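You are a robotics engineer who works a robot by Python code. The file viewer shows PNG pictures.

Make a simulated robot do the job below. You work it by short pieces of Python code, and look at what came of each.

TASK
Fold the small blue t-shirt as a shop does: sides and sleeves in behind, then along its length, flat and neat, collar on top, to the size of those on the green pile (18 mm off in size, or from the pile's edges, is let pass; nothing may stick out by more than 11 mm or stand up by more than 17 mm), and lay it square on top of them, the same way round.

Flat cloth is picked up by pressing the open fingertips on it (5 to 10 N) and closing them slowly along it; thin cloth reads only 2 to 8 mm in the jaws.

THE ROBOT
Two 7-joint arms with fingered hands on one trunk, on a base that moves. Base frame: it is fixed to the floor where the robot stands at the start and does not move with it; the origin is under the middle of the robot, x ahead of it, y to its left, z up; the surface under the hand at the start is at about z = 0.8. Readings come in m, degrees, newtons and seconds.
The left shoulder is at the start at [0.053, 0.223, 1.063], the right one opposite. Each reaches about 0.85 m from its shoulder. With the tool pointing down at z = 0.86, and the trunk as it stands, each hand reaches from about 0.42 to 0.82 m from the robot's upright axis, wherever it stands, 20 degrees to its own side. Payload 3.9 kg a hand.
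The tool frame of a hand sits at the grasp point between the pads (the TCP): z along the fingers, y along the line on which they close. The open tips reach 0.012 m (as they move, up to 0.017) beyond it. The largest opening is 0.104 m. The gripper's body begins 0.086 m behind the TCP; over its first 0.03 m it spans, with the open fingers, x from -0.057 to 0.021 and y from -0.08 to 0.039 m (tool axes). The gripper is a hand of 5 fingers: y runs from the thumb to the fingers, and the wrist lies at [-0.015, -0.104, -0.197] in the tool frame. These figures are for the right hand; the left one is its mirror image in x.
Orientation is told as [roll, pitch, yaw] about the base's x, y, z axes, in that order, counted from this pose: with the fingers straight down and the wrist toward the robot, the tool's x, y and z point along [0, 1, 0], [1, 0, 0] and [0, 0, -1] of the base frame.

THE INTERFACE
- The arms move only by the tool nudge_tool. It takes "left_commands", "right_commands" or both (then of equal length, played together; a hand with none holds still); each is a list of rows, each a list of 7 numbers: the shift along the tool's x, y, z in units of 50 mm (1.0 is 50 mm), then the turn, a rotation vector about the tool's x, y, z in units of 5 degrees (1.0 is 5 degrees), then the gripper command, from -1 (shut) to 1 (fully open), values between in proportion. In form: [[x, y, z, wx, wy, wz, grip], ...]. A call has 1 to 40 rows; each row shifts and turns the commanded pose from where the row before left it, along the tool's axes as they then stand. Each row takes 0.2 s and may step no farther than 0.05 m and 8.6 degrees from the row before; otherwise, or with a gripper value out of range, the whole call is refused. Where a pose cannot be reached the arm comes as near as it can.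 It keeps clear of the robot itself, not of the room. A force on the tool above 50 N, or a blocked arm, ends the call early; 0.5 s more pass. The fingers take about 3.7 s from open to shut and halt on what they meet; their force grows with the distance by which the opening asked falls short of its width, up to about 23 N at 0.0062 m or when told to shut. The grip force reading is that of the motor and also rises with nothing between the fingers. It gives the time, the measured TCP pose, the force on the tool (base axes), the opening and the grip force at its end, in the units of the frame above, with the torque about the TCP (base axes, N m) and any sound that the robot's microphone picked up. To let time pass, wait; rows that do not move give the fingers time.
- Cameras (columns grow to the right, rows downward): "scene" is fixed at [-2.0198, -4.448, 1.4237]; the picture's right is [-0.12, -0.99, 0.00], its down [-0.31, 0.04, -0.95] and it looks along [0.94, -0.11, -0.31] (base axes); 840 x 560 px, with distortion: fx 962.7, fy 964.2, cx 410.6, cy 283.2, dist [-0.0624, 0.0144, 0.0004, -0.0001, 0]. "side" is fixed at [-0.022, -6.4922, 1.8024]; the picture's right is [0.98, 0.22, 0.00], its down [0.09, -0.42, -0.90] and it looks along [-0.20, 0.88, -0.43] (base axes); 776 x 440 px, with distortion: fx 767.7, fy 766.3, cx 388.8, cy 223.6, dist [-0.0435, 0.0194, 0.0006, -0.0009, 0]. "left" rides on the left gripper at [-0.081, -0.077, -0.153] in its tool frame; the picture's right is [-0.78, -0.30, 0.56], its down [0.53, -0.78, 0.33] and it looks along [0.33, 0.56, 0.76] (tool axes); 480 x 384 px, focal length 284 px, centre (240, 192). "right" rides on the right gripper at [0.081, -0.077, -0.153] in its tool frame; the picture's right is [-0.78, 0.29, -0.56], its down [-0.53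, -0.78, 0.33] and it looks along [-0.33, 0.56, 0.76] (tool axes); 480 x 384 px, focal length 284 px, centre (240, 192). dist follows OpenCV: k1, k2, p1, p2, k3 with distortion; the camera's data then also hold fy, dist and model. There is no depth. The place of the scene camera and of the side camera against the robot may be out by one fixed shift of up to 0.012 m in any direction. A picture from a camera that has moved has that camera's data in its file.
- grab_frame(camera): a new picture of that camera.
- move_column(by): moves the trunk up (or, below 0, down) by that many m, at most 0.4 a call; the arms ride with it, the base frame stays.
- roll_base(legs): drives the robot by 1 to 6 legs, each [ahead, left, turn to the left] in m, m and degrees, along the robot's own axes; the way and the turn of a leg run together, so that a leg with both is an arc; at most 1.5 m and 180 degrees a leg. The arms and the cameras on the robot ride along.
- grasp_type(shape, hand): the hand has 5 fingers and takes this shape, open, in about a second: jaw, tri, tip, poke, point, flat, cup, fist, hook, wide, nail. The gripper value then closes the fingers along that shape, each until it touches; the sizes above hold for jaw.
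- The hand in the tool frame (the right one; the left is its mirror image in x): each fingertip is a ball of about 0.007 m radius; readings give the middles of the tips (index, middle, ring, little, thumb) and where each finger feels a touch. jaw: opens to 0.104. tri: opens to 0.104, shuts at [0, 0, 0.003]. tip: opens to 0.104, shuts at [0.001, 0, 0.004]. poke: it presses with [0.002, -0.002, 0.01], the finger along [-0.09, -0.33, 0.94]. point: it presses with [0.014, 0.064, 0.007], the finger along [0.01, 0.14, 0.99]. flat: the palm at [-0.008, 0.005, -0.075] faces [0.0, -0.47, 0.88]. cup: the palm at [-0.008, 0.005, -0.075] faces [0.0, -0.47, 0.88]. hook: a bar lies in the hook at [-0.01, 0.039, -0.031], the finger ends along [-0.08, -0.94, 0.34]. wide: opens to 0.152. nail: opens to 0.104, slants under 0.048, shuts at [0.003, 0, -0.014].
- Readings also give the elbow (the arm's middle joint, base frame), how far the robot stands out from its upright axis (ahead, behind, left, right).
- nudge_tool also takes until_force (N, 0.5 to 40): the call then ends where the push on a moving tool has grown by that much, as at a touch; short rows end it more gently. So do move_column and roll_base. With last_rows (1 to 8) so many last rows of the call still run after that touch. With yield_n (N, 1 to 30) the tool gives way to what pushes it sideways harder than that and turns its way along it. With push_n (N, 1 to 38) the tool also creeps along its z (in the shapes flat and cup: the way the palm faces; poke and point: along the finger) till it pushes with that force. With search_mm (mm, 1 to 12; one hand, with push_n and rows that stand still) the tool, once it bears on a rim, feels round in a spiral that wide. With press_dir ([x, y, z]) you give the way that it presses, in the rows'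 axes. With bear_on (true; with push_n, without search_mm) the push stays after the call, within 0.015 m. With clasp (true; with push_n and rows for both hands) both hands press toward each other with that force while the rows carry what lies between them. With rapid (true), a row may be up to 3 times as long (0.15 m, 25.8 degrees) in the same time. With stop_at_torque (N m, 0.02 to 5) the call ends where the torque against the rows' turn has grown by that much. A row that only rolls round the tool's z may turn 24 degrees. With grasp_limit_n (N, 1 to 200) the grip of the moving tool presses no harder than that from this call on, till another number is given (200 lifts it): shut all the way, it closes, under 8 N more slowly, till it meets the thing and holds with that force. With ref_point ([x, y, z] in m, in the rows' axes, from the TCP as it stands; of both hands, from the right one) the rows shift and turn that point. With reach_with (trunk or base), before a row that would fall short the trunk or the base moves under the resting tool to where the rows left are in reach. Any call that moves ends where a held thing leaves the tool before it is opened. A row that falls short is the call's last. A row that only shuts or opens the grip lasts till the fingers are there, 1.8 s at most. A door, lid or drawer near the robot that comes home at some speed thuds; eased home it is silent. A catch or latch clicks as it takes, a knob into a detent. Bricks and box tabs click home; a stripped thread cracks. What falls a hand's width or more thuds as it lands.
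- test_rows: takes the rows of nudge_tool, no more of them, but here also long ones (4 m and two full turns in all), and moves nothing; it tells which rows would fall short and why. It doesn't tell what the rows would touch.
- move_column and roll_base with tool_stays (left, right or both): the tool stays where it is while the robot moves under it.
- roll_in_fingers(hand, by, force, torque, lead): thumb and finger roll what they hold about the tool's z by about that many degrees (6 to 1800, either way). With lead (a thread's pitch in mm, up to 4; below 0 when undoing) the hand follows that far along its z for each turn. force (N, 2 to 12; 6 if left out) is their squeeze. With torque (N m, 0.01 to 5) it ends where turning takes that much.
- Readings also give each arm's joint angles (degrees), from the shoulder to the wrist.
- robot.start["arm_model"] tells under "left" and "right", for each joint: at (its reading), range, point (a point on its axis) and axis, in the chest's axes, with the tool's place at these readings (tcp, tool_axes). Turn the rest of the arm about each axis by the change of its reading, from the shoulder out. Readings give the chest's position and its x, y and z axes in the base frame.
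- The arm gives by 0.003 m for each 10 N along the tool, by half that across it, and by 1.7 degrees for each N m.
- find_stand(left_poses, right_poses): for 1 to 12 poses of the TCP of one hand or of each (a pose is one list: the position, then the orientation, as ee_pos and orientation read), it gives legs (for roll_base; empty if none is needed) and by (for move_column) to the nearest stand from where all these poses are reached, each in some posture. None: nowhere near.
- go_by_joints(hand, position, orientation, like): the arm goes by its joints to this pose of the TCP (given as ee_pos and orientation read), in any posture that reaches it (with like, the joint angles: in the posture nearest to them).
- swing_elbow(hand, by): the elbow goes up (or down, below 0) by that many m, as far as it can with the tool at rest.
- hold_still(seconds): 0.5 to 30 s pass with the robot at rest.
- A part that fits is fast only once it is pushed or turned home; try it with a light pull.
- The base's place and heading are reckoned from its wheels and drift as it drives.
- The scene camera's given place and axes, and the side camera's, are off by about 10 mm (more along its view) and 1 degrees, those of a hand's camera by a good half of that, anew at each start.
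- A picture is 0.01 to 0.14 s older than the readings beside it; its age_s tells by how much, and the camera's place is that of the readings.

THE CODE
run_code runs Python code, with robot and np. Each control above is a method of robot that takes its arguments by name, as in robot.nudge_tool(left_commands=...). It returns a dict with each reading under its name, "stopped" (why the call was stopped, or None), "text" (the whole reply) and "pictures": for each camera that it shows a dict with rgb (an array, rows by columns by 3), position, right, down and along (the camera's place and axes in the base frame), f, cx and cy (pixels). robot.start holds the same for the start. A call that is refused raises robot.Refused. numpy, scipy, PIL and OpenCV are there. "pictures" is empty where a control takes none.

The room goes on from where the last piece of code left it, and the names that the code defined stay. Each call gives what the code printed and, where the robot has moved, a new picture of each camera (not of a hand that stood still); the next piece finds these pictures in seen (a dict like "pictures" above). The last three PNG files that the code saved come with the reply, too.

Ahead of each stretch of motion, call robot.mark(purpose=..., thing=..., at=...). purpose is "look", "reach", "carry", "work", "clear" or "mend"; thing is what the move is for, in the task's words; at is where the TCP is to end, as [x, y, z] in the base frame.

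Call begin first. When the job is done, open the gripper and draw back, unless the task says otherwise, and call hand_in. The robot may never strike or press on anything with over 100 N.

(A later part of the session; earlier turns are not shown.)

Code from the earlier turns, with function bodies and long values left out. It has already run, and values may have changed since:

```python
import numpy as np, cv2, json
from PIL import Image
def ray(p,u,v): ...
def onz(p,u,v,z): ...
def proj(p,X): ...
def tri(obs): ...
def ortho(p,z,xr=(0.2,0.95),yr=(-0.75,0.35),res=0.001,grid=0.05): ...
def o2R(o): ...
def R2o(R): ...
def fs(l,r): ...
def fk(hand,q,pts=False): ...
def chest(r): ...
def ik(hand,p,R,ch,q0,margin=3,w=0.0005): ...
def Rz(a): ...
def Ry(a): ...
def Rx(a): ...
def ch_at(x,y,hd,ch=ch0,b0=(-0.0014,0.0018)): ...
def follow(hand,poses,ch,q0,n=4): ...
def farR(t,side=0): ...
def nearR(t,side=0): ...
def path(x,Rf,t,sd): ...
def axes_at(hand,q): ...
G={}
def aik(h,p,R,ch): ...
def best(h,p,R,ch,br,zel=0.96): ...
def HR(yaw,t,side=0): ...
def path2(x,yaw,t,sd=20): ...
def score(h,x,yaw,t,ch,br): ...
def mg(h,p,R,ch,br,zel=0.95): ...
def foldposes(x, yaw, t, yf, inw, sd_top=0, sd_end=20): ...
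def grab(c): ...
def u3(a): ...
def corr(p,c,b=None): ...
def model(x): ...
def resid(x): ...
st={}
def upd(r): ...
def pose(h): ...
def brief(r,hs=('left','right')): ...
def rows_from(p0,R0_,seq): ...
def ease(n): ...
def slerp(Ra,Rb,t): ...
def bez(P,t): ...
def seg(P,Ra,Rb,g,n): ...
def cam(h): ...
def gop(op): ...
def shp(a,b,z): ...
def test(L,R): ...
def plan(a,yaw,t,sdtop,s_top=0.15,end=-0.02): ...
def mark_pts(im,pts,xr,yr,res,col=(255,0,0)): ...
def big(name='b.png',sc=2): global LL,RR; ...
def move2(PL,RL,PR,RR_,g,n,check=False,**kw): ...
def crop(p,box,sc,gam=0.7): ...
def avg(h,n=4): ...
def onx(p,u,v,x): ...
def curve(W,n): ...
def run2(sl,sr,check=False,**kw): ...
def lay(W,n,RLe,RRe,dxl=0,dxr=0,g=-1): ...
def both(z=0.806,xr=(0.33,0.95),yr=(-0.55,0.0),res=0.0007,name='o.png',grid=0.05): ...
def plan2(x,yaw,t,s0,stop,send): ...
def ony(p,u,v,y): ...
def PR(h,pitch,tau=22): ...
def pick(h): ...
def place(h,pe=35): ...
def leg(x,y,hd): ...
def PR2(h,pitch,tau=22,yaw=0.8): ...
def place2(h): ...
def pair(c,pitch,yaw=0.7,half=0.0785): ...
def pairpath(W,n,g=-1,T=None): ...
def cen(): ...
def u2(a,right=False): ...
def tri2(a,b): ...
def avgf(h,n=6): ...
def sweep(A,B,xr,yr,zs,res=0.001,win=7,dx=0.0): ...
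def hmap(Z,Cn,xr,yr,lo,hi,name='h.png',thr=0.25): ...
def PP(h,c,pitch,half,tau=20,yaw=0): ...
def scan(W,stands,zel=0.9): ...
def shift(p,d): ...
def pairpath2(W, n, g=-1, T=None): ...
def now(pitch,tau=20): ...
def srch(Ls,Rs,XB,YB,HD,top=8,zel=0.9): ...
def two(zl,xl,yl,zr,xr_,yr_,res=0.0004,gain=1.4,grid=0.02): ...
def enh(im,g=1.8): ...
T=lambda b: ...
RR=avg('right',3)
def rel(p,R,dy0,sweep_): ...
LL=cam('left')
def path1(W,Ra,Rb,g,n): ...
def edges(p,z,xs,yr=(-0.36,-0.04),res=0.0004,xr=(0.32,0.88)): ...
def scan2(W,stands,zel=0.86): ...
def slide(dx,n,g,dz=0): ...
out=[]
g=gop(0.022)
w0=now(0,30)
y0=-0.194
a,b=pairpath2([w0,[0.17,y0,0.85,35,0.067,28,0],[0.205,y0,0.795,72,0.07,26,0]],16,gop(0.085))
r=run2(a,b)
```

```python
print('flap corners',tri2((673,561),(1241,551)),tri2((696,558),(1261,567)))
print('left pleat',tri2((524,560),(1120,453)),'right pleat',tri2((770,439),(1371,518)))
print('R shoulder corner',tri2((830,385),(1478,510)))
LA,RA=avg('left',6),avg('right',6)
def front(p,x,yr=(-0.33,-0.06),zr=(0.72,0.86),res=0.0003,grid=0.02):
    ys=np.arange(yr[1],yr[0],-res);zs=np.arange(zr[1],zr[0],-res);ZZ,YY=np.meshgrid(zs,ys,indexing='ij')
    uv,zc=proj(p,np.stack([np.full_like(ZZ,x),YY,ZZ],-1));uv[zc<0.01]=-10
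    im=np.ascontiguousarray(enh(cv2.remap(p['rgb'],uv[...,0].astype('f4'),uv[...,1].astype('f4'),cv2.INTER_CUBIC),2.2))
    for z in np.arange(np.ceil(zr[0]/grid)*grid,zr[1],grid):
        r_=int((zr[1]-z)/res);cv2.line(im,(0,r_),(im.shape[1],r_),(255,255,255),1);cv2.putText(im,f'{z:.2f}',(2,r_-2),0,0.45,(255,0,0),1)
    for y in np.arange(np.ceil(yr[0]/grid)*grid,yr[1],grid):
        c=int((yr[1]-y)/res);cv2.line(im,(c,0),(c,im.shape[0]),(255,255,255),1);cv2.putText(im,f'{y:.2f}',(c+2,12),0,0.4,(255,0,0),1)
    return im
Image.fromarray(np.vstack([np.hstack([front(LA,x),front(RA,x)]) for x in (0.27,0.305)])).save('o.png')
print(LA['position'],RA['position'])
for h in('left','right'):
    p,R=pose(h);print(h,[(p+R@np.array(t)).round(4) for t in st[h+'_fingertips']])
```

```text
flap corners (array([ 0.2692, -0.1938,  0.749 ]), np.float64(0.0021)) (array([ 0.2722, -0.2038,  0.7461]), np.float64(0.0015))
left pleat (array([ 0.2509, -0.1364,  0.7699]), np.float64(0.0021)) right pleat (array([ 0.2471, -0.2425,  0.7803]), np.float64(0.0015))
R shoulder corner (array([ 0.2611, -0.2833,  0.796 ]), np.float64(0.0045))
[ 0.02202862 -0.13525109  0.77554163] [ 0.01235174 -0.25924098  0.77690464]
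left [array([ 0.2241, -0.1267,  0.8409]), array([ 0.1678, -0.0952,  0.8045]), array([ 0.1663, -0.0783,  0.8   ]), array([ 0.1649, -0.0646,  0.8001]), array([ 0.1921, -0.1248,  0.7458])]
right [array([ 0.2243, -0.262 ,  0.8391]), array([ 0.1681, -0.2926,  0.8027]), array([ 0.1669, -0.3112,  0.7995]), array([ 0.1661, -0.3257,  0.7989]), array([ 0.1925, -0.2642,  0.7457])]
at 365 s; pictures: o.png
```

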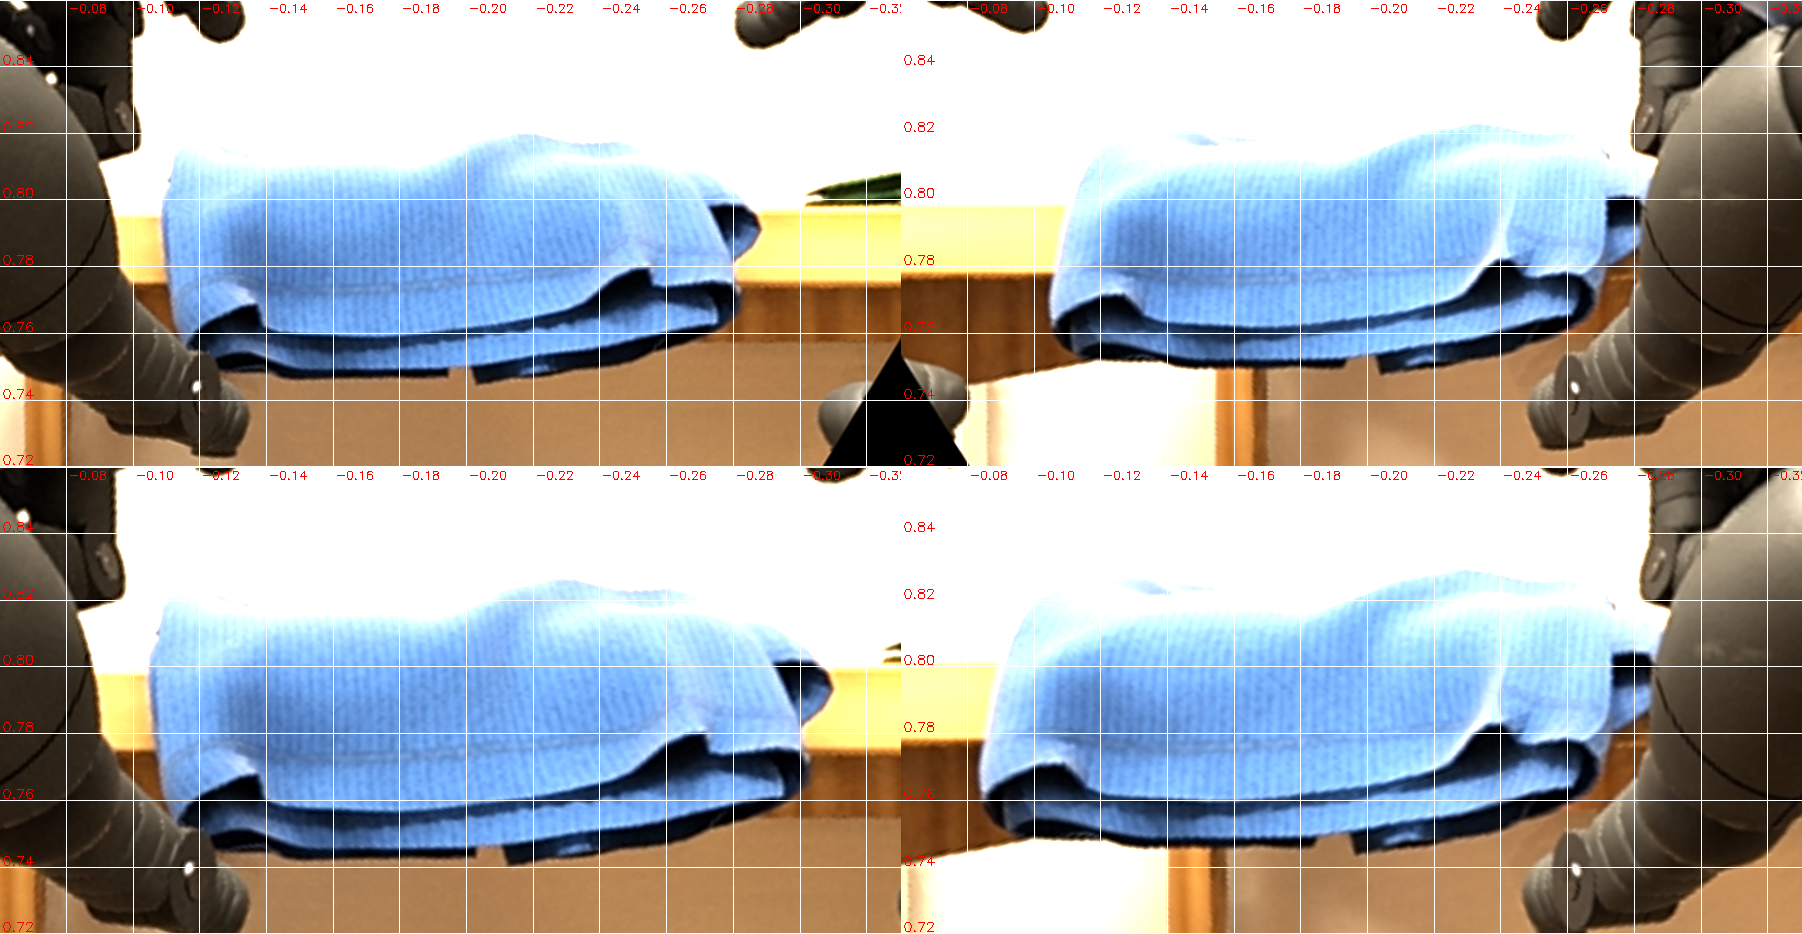

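```python
print(G['left']['rg'].T, G['right']['rg'].T)
y0=-0.1915;hf=0.0665;w0=now(72,26);w0[6]=0
xb=st['robot x, y, heading'][0]
def tt(W,n=40):
    a,b=pairpath2(W,n,T=np.linspace(0,1,n+1)[1:]);return test(a,b)
for P,ta in ((88,35),(84,32),(80,30)):
    W=[w0,[0.24,y0,0.775,P,hf,ta,0],[0.293,y0,0.775,P,hf,ta,0],[0.293,y0,0.812,P,hf,ta,0]]
    print(P,ta,'grasp:',tt(W,12))
    W+=[[0.30,y0,0.92,55,hf,ta,0],[0.30,y0,1.07,10,hf,ta,0],[xb+0.50,y0,1.0,-10,hf,ta,0],[xb+0.57,y0,0.87,-43,hf,ta,0]]
    print(P,ta,'all:',tt(W,40))
```

```text
[[ -66.  -23. -147.    2. -164. -115. -172.]
 [ 170.  147.  147.  144.  164.  115.  172.]] [[ -66.  -23. -147.    2. -164. -115. -172.]
 [ 170.  147.  147.  144.  164.  115.  172.]]
88 35 grasp: every row is in reach
88 35 all: every row is in reach
84 32 grasp: every row is in reach
84 32 all: every row is in reach
80 30 grasp: every row is in reach
80 30 all: every row is in reach
at 365 s; pictures: scene, side
```

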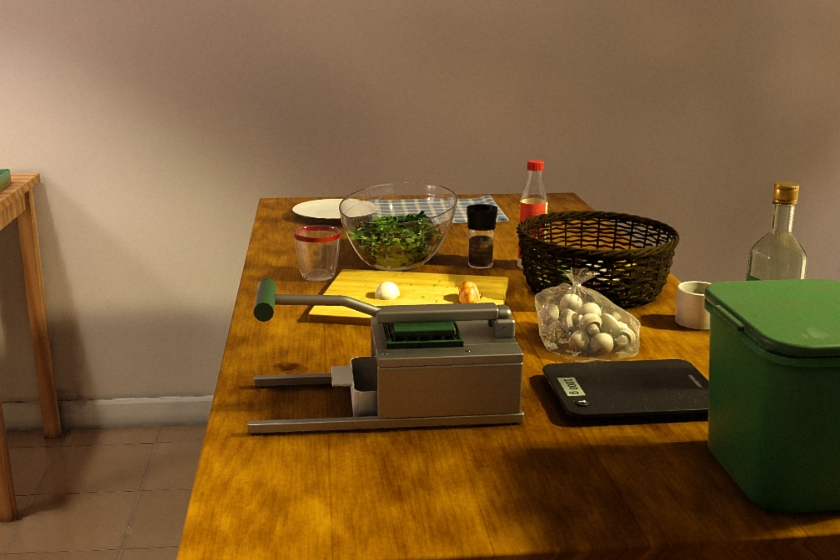

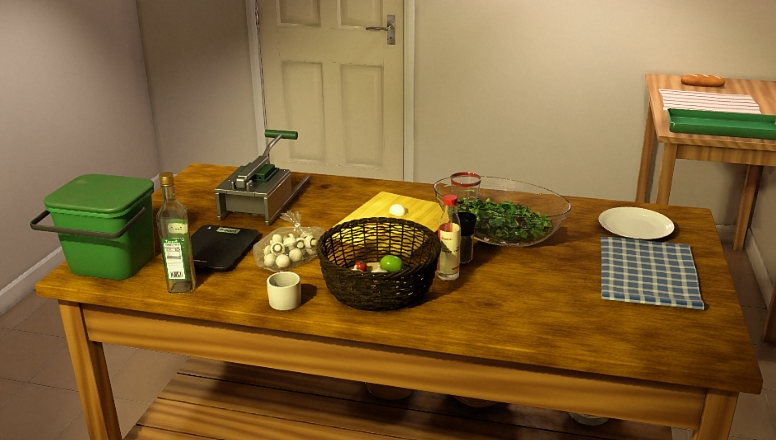

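```python
robot.mark(purpose='reach',thing='collar end of the folded blue t-shirt',at=[0.292,y0+hf,0.812])
P,ta=88,35
def leg2(W,n,o0,o1):
    a,b=pairpath2(W,n);gs=[gop(o) for o in np.linspace(o0,o1,n+1)[1:]]
    return [(p,R,g) for (p,R,_),g in zip(a,gs)],[(p,R,g) for (p,R,_),g in zip(b,gs)]
a,b=leg2([w0,[0.235,y0,0.789,P,hf,ta,0],[0.302,y0,0.789,P,hf,ta,0]],14,0.092,0.098)
c,d=leg2([[0.302,y0,0.789,P,hf,ta,0],[0.302,y0,0.802,P,hf,ta,0],[0.291,y0,0.804,P,hf,ta,0]],8,0.098,0.068)
r=run2(a+c,b+d)
if r:
    big()
    for h in('left','right'):
        p,R=pose(h);print(h,[(p+R@np.array(st[h+'_fingertips'][i])).round(4) for i in (0,4)])
```

```text
t 370.5 stopped None
  left [0.2907, -0.1254, 0.8036] [-36.1, -87.7, 1.1] F [-0.3, -0.2, -2.1] op 0.0676 gf 0.1 q [57.9, 30.3, -91.9, 69.8, -105.9, -68.2, 168.5] el [-0.048, 0.177, 0.874]
  right [0.2908, -0.2582, 0.8034] [42.0, -87.8, -7.1] F [-1.3, 0.6, -3.4] op 0.0716 gf 0.1 q [23.9, 0.3, -7.2, 69.3, -27.8, 48.3, 39.3] el [-0.165, -0.417, 0.754]
  | left joints allow a turn about the tool's z of: [200.0, -10.0]
  | right joints allow a turn about the tool's z of: [30.0, -200.0]
left [array([ 0.2959, -0.1271,  0.8441]), array([ 0.2919, -0.1276,  0.7612])]
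right [array([ 0.2949, -0.2558,  0.8428]), array([ 0.2914, -0.2562,  0.7608])]
at 371 s; pictures: scene, right, left, side, b.png
```

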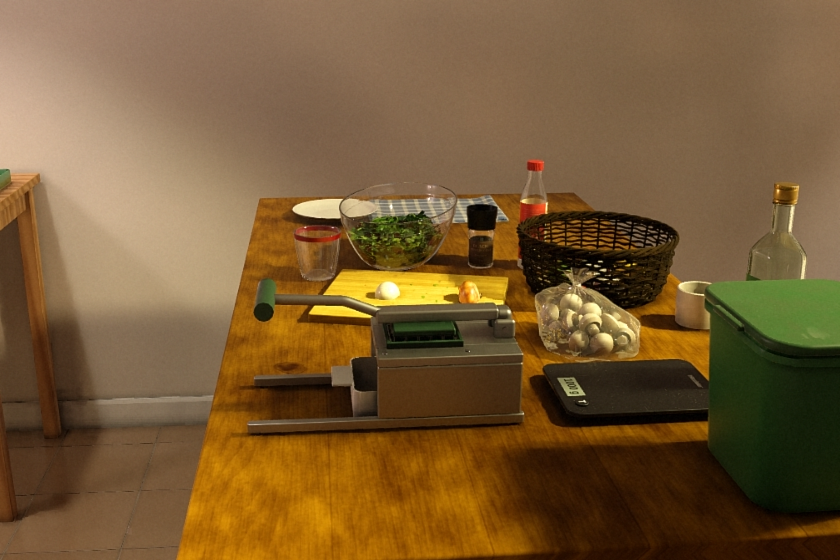

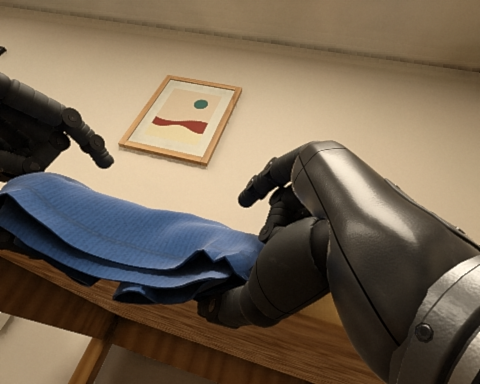

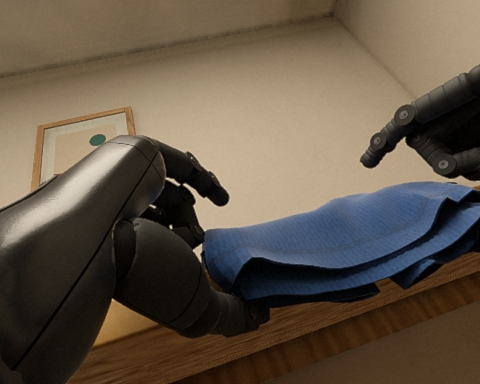

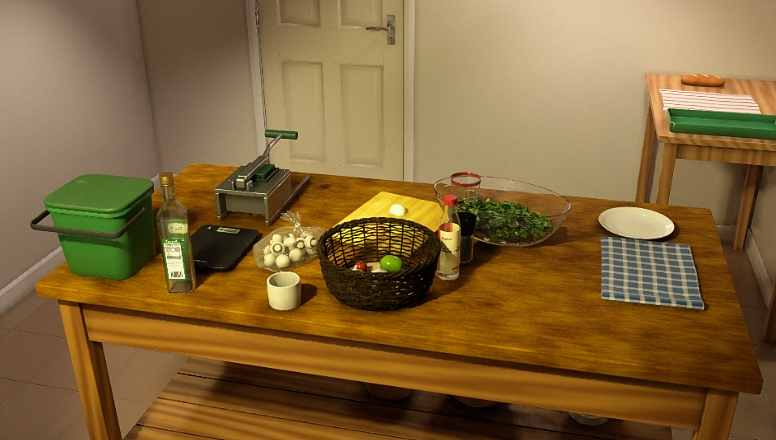

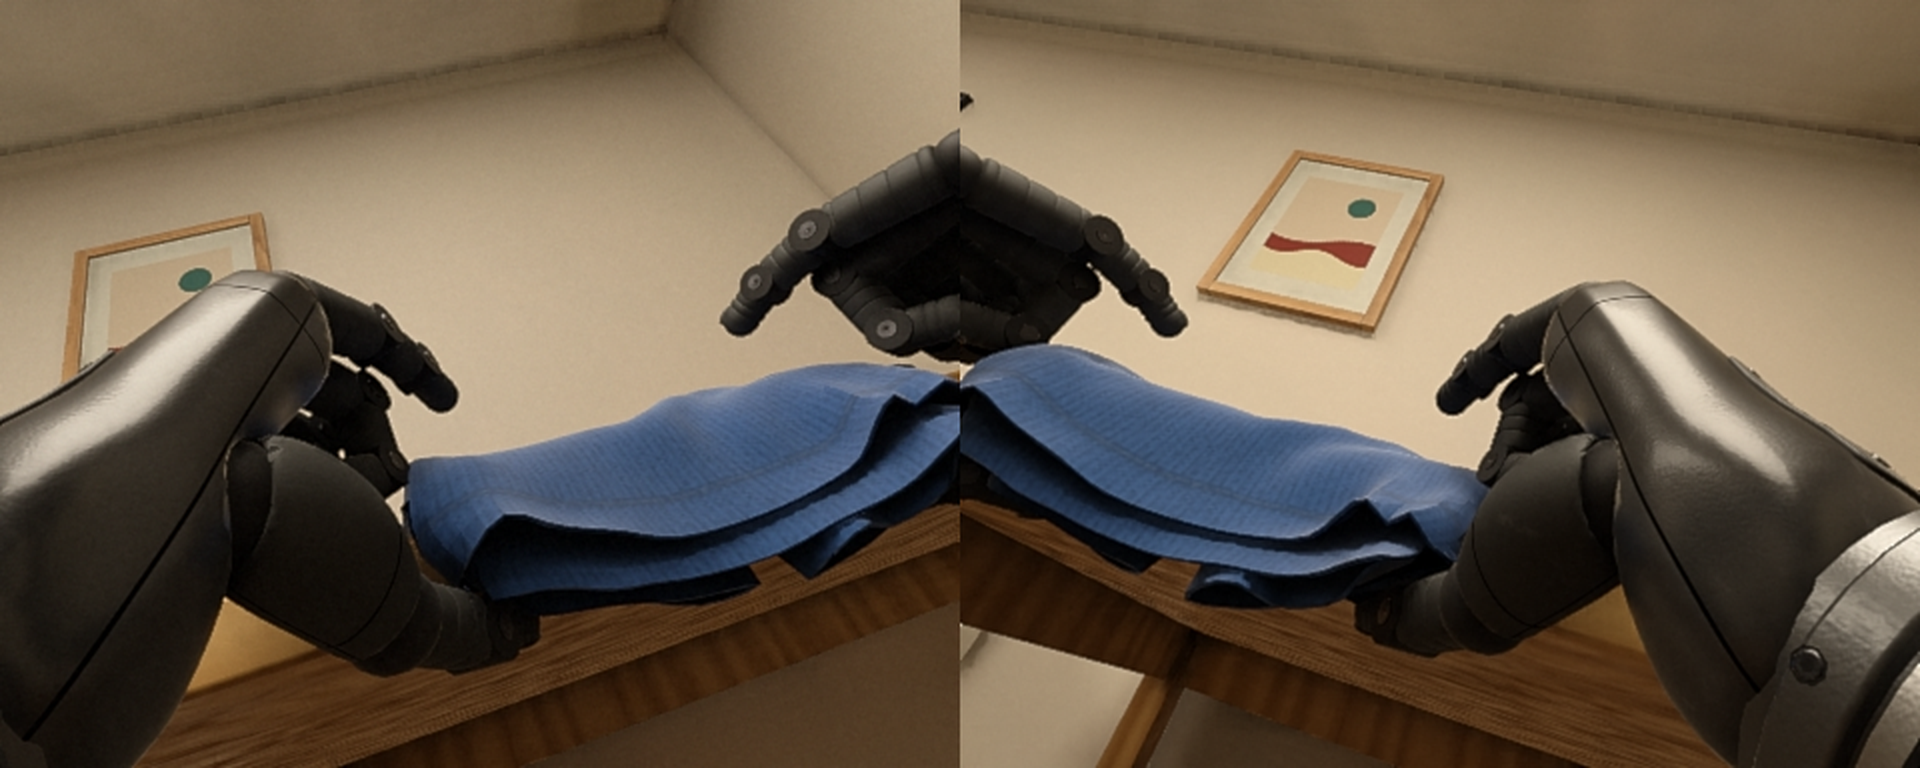

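```python
print([onz(LL,*u2(u),0.7755).round(4) for u in [(192,692),(285,654)]],[onz(RR,*u2(u,True),0.7775).round(4) for u in [(1600,638),(1660,660)]])
a,b=leg2([[0.291,y0,0.804,P,hf,ta,0],[0.2915,y0,0.812,P,hf,ta,0],[0.2915,y0,0.815,P,hf,ta,0]],9,0.068,0.028)
r=run2(a,b)
if r:
    big()
    Image.fromarray(enh(np.hstack([avg('left',4)['rgb'][150:350],avg('right',4)['rgb'][150:350]]),2.6)).resize((1920,400),Image.BICUBIC).save('z.png')
```

```text
[array([ 0.3152, -0.0322,  0.7755]), array([ 0.3049, -0.0629,  0.7755])] [array([ 0.3003, -0.3181,  0.7775]), array([ 0.3044, -0.3375,  0.7775])]
t 373.4 stopped None
  left [0.2913, -0.1249, 0.8153] [-23.5, -88.2, -11.5] F [-0.2, -0.1, -1.8] op 0.0181 gf 2.5 q [58.7, 31.5, -91.5, 72.0, -105.7, -67.1, 167.3] el [-0.048, 0.182, 0.879]
  right [0.2916, -0.258, 0.8155] [40.7, -88.3, -5.9] F [-1.5, 0.6, -3.8] op 0.0277 gf 0.0 q [23.9, 0.6, -7.6, 71.4, -27.9, 46.7, 40.1] el [-0.164, -0.419, 0.755]
  | left joints allow a turn about the tool's z of: [200.0, -20.0]
  | right joints allow a turn about the tool's z of: [30.0, -200.0]
at 374 s; pictures: scene, right, left, side, b.png, z.png
```

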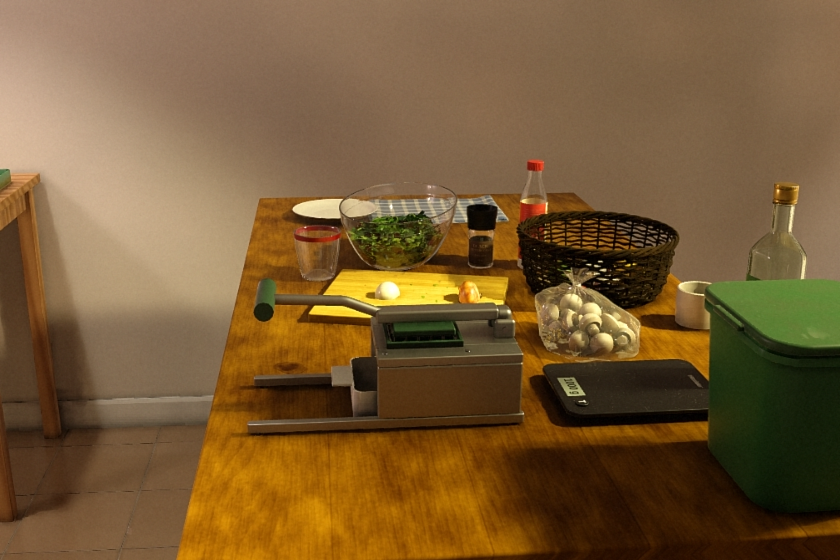

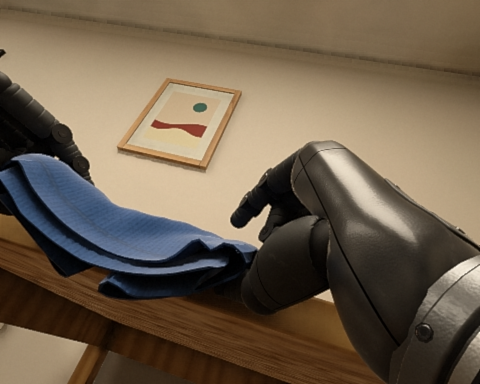

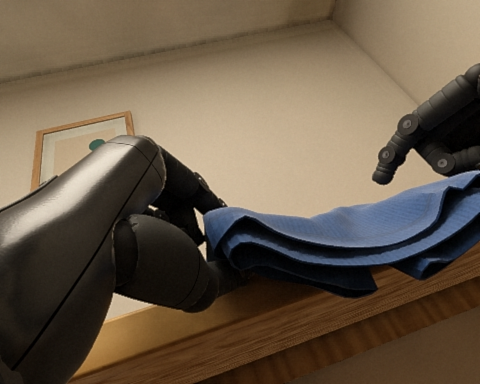

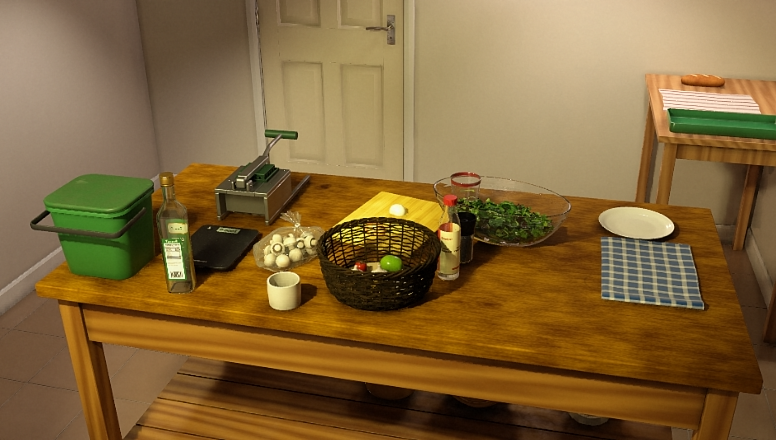

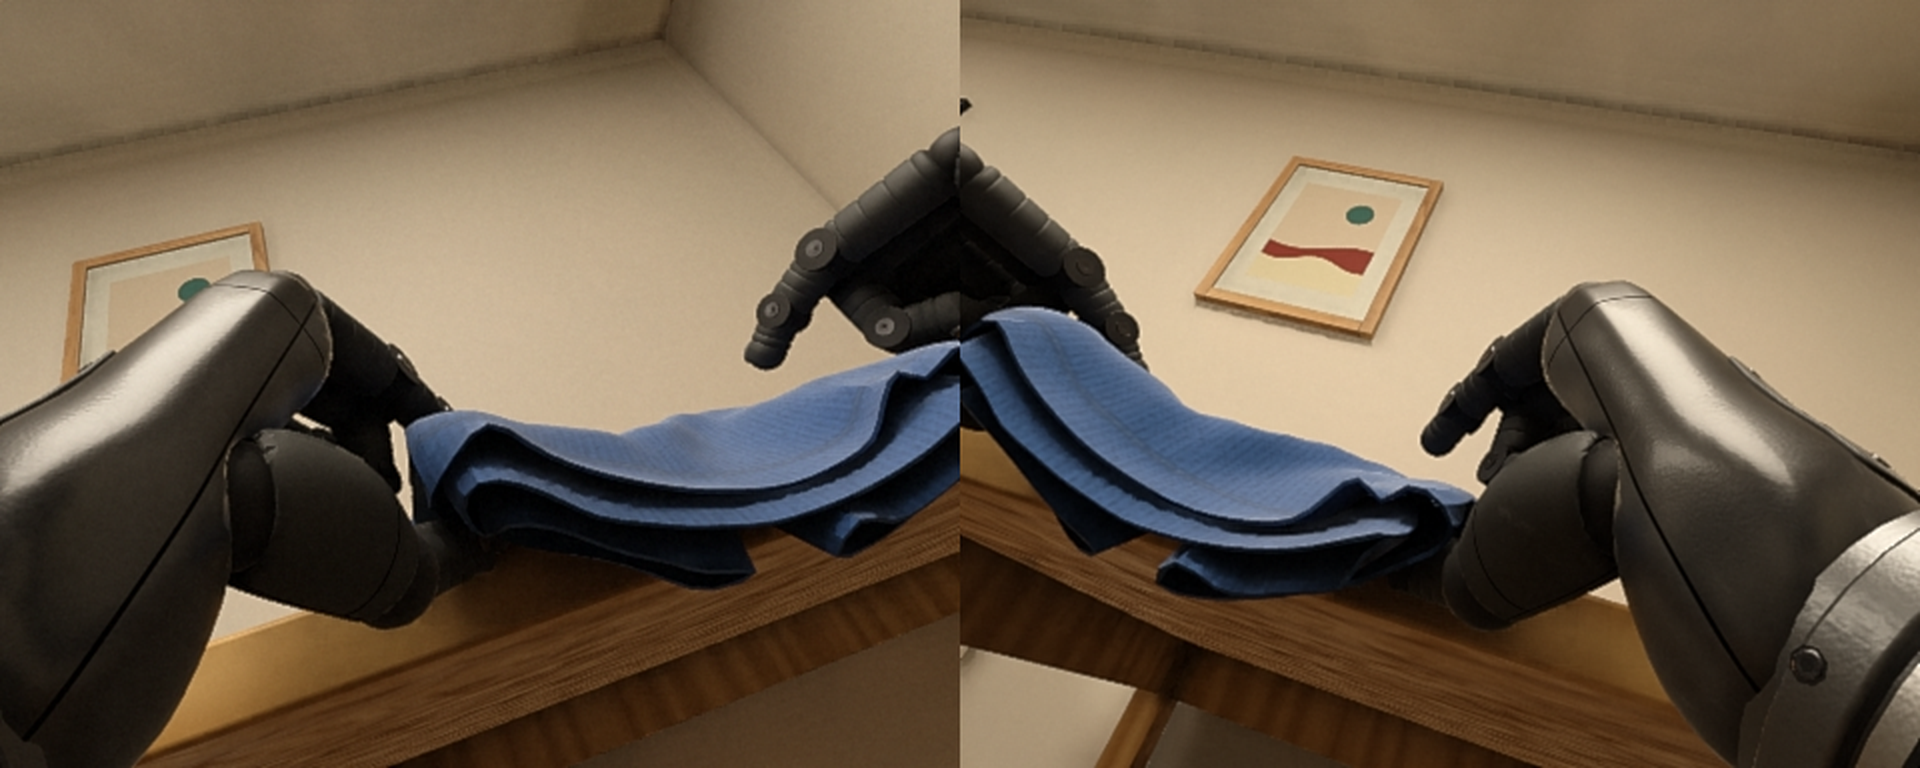

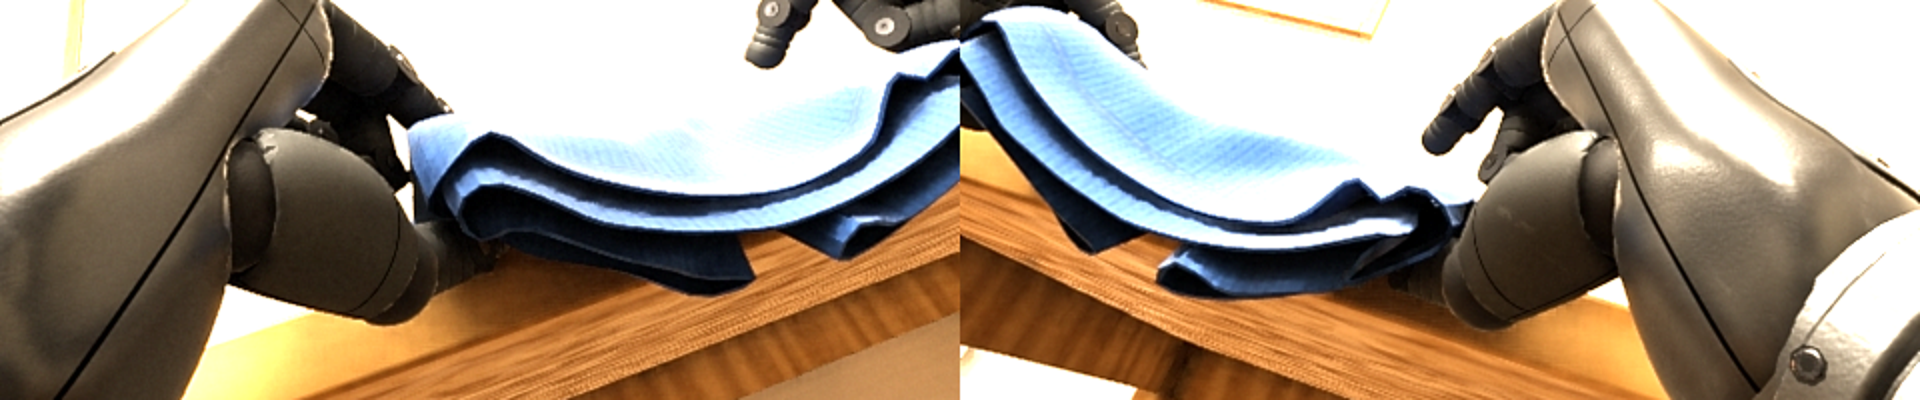

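```python
robot.mark(purpose='carry',thing='folded blue t-shirt',at=[0.34,y0+hf,0.94])
a,b=leg2([[0.2915,y0,0.815,P,hf,ta,0],[0.2915,y0,0.8145,P,hf,ta,0]],6,0.024,0.0)
a+=[(a[-1][0],a[-1][1],-1)]*2;b+=[(b[-1][0],b[-1][1],-1)]*2
r=run2(a,b)
Wl=[[0.2915,y0,0.8145,P,hf,ta,0],[0.295,y0,0.85,78,hf,ta,0],[0.32,y0,0.915,58,hf,ta,0],[0.345,y0,0.95,48,hf,ta,0]]
a,b=pairpath2(Wl,14);r=run2(a,b)
if r: big()
```

```text
t 377.4 stopped None
  left [0.2917, -0.125, 0.8146] [-39.1, -88.1, 4.1] F [-0.3, 0.2, -2.1] op 0.0089 gf 23.0 q [58.5, 31.2, -91.4, 71.6, -105.6, -67.4, 167.8] el [-0.048, 0.181, 0.878]
  right [0.2915, -0.2576, 0.8151] [24.2, -88.1, 10.6] F [-1.6, 0.4, -3.5] op 0.0059 gf 22.6 q [23.9, 0.9, -7.8, 71.7, -28.2, 46.2, 40.1] el [-0.165, -0.42, 0.754]
  | left joints allow a turn about the tool's z of: [200.0, -20.0]
  | right joints allow a turn about the tool's z of: [30.0, -200.0]
t 381.1 stopped None
  left [0.3458, -0.1251, 0.9499] [-34.8, -48.0, -0.2] F [-0.3, -0.1, -2.2] op 0.007 gf 22.9 q [86.8, 43.4, -89.8, 99.0, -22.2, -29.6, 126.5] el [-0.023, 0.239, 1.014]
  right [0.3453, -0.2589, 0.949] [35.4, -47.7, -0.2] F [-1.2, 0.0, -2.9] op 0.0021 gf 23.2 q [59.9, 35.2, -51.8, 98.9, 4.7, -26.2, 75.5] el [-0.047, -0.594, 0.902]
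  | left joints allow a turn about the tool's z of: [310.0, -160.0]
  | right joints allow a turn about the tool's z of: [160.0, -310.0]
at 382 s; pictures: scene, right, left, side, b.png
```

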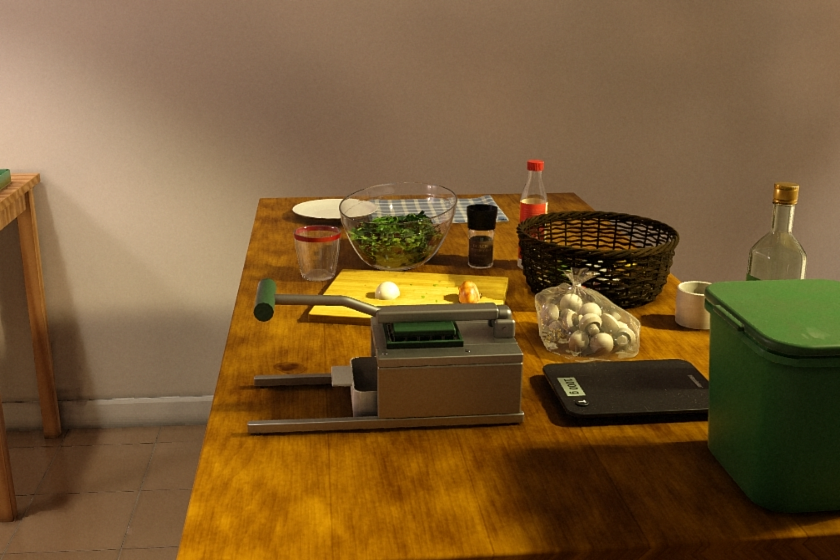

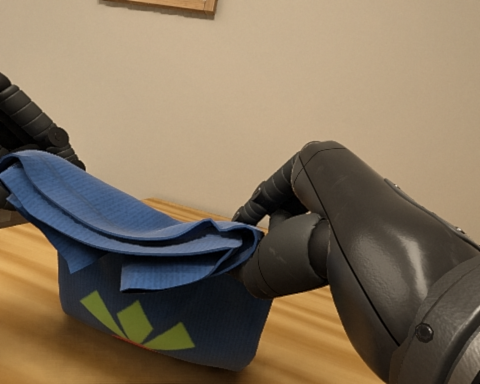

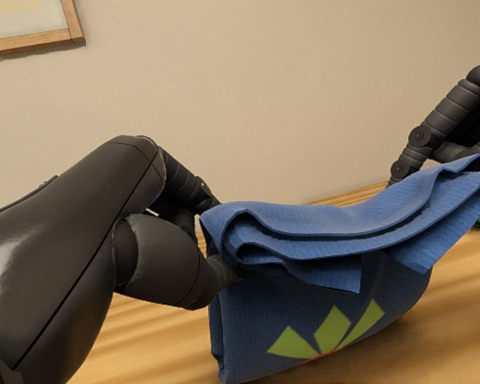

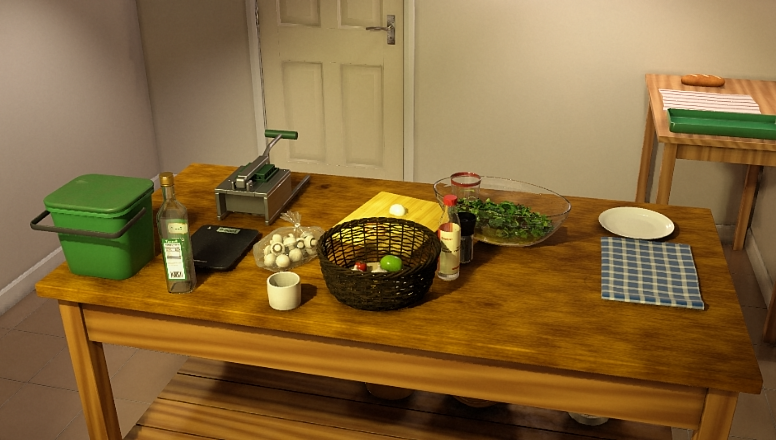

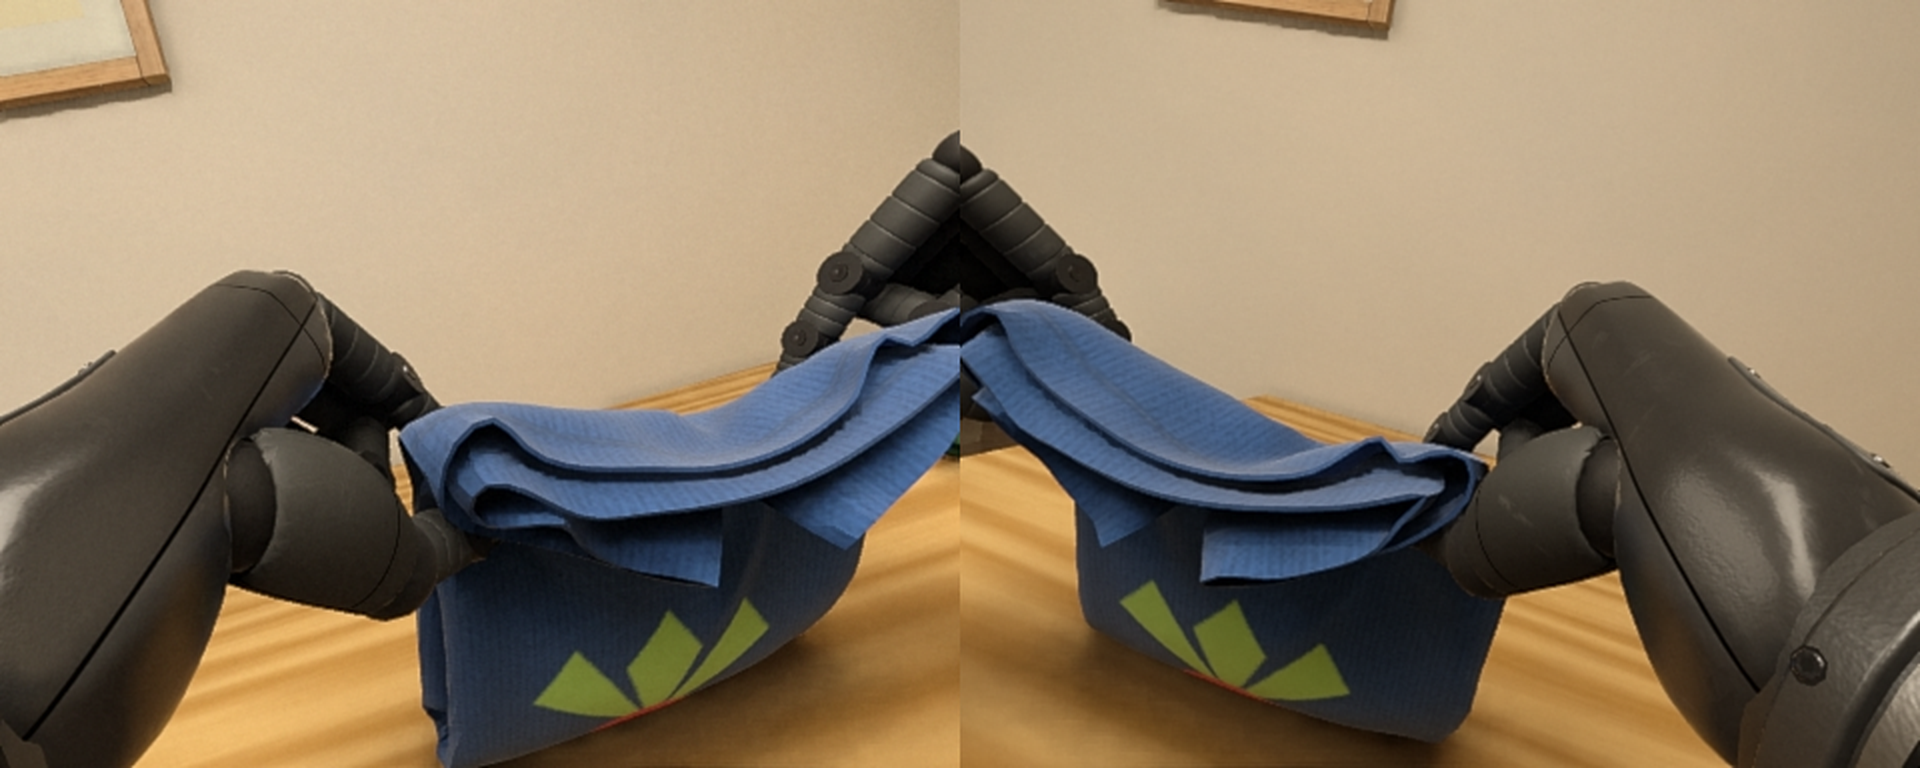

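```python
import inspect
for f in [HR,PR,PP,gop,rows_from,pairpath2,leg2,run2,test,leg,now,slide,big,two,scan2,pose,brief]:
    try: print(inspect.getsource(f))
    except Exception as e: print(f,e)
brief(st)
print(y0,hf,ta)
big()
```

```text
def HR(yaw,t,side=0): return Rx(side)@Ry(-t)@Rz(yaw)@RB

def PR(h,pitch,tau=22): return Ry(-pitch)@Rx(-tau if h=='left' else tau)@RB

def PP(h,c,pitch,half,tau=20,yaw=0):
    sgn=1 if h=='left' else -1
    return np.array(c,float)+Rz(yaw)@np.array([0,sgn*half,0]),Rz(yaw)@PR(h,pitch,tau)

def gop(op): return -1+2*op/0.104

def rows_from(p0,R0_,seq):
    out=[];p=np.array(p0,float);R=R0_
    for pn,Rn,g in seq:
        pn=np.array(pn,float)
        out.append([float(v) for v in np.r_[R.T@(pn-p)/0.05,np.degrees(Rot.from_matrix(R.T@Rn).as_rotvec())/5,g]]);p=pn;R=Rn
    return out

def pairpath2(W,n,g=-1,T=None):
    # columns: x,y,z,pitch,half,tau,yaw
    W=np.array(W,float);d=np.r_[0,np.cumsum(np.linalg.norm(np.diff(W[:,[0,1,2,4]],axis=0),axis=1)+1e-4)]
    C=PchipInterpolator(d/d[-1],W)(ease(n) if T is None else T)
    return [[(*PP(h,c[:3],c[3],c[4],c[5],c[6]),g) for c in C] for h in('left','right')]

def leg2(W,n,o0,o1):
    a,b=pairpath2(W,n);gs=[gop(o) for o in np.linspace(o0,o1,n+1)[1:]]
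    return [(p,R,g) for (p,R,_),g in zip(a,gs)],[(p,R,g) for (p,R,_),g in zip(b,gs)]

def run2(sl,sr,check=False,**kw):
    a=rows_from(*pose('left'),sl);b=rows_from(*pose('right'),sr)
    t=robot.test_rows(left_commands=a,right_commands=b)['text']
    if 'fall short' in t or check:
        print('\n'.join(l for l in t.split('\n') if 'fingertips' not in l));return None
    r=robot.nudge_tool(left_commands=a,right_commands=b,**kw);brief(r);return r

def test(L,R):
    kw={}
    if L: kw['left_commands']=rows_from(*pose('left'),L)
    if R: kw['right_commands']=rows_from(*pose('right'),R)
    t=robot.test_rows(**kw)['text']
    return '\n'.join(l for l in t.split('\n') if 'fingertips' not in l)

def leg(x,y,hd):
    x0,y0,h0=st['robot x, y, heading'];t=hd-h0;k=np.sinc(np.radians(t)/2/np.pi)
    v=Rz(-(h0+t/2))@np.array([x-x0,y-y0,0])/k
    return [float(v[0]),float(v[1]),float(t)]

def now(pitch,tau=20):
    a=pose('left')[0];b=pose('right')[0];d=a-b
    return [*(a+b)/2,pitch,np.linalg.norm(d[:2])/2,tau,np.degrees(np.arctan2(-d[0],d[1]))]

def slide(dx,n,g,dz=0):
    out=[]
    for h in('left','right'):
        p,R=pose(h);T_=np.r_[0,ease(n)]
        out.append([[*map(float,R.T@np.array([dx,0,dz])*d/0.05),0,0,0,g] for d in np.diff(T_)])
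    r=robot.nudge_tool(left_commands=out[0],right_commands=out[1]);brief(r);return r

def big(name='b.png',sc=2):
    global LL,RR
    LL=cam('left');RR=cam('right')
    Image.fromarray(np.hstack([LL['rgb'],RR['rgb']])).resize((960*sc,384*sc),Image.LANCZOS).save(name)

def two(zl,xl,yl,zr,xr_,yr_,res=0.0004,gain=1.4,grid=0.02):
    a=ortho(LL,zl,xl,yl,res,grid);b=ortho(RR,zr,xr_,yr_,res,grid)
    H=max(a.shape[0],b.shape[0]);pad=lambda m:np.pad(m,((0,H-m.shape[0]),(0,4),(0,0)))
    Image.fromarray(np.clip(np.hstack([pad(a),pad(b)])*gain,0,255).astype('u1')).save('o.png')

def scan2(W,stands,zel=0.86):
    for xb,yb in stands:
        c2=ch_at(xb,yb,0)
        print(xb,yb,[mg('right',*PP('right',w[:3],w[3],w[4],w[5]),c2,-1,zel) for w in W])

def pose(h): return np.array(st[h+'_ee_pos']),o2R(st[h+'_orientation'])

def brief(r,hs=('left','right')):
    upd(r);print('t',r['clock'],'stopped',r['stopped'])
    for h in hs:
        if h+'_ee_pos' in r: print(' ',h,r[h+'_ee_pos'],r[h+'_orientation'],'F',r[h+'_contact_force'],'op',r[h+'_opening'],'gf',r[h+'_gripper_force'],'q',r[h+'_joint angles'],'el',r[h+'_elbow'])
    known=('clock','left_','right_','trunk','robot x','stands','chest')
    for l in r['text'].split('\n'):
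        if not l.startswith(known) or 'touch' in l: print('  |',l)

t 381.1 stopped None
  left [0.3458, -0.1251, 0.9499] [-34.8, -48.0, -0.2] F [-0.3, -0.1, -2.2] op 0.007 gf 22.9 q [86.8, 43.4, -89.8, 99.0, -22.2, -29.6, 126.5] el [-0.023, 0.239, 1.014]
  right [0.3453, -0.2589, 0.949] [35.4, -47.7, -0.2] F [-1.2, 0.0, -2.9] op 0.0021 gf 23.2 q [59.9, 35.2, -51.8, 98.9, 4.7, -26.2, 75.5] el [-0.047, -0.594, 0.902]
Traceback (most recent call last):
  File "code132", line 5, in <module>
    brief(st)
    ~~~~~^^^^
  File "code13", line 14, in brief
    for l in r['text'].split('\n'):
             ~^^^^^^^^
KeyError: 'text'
at 382 s; pictures: none, as the robot has not moved
```

```python
big()
print(now(48,35))
print(st['robot x, y, heading'])
```

```text
[np.float64(0.34555), np.float64(-0.192), np.float64(0.9494499999999999), 48, np.float64(0.06690046711346642), 35, np.float64(-0.21410879227034396)]
[-0.3256, -0.1909, -0.1]
at 384 s; pictures: b.png
```

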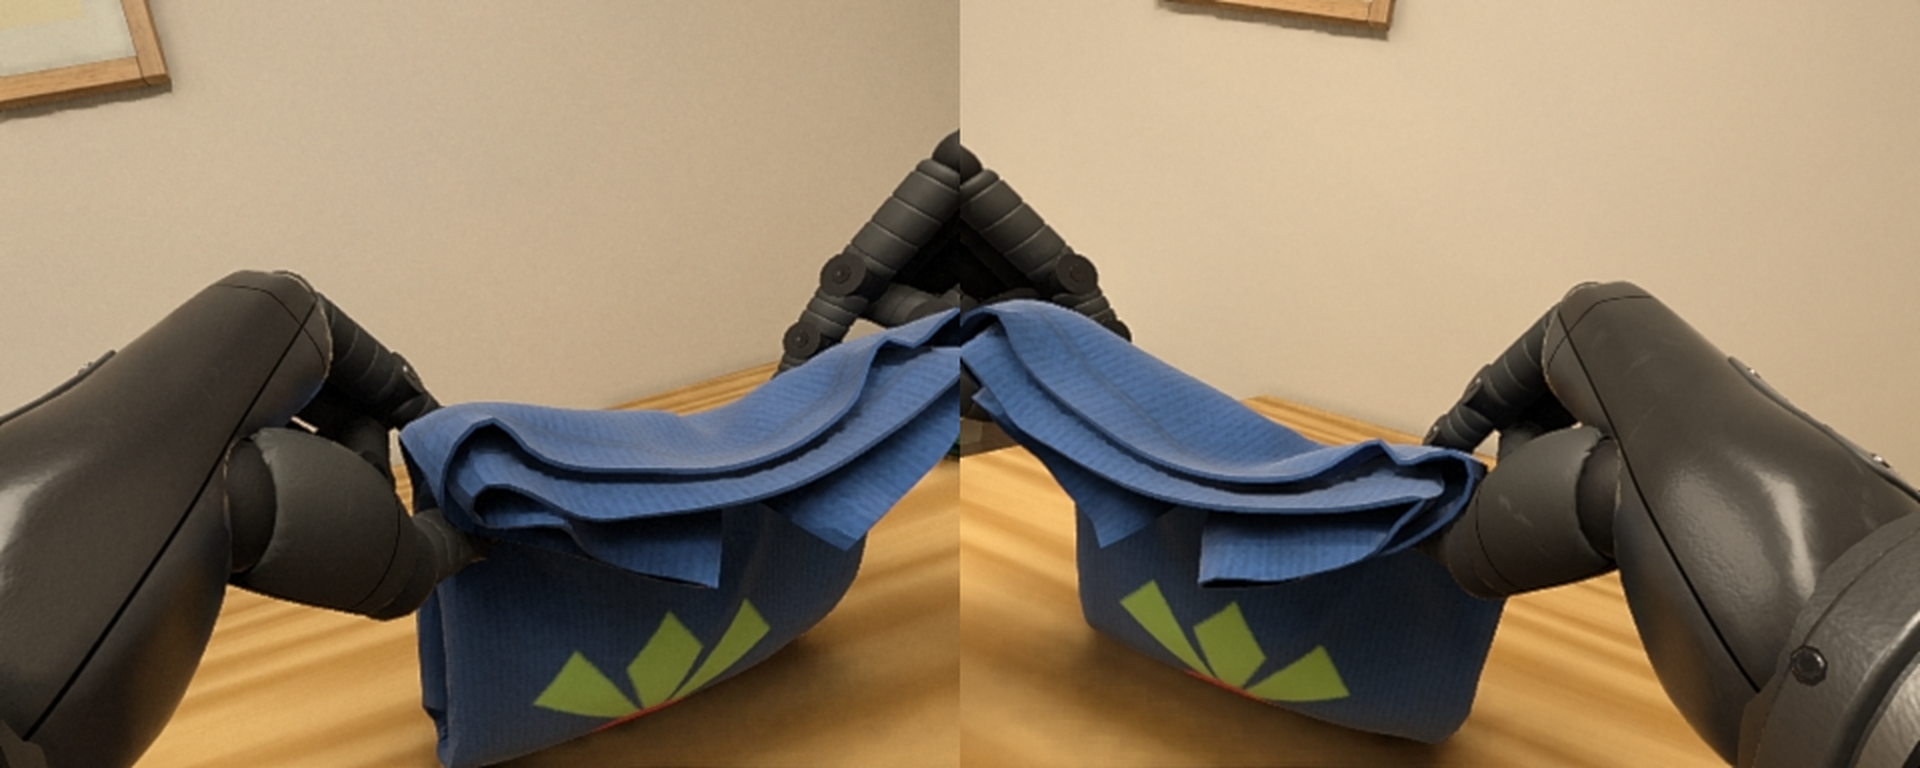

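```python
yc=-0.611
W=[[0.395,yc,1.06,8,hf,35],[0.40,yc,1.02,0,hf,35],[0.45,yc,0.99,-12,hf,35],[0.51,yc,0.95,-28,hf,35],[0.56,yc,0.90,-40,hf,35],[0.585,yc,0.875,-45,hf,35],[0.585,yc,0.875,-55,hf,35],[0.63,yc,0.90,-45,hf+0.03,35],[0.66,yc,0.94,-30,hf+0.05,35]]
scan2(W,[(-0.29,yc),(-0.1,yc),(-0.05,yc),(-0.02,yc),(0.0,yc),(0.02,yc),(0.04,yc)])
Wl=[now(48,35),[0.36,-0.192,1.0,34,hf,35,0],[0.36,-0.192,1.075,12,hf,35,0]]
sl,sr=pairpath2(Wl,12);print(test(sl,sr))
```

```text
-0.29 -0.611 [55, 52, 23, -1, -1, -1, -1, -1, -1]
-0.1 -0.611 [22, 26, 44, 49, 21, -1, -1, -1, -1]
-0.05 -0.611 [13, 16, 32, 51, 42, 31, -1, -1, -1]
-0.02 -0.611 [7, 10, 26, 50, 45, 40, 28, 12, 31]
0.0 -0.611 [4, 6, 22, 45, 47, 41, 32, 33, 43]
0.02 -0.611 [1, 3, 18, 40, 48, 43, 34, 36, 44]
0.04 -0.611 [-1, -1, 14, 35, 48, 45, 37, 38, 46]
every row is in reach
at 384 s; pictures: scene, side
```

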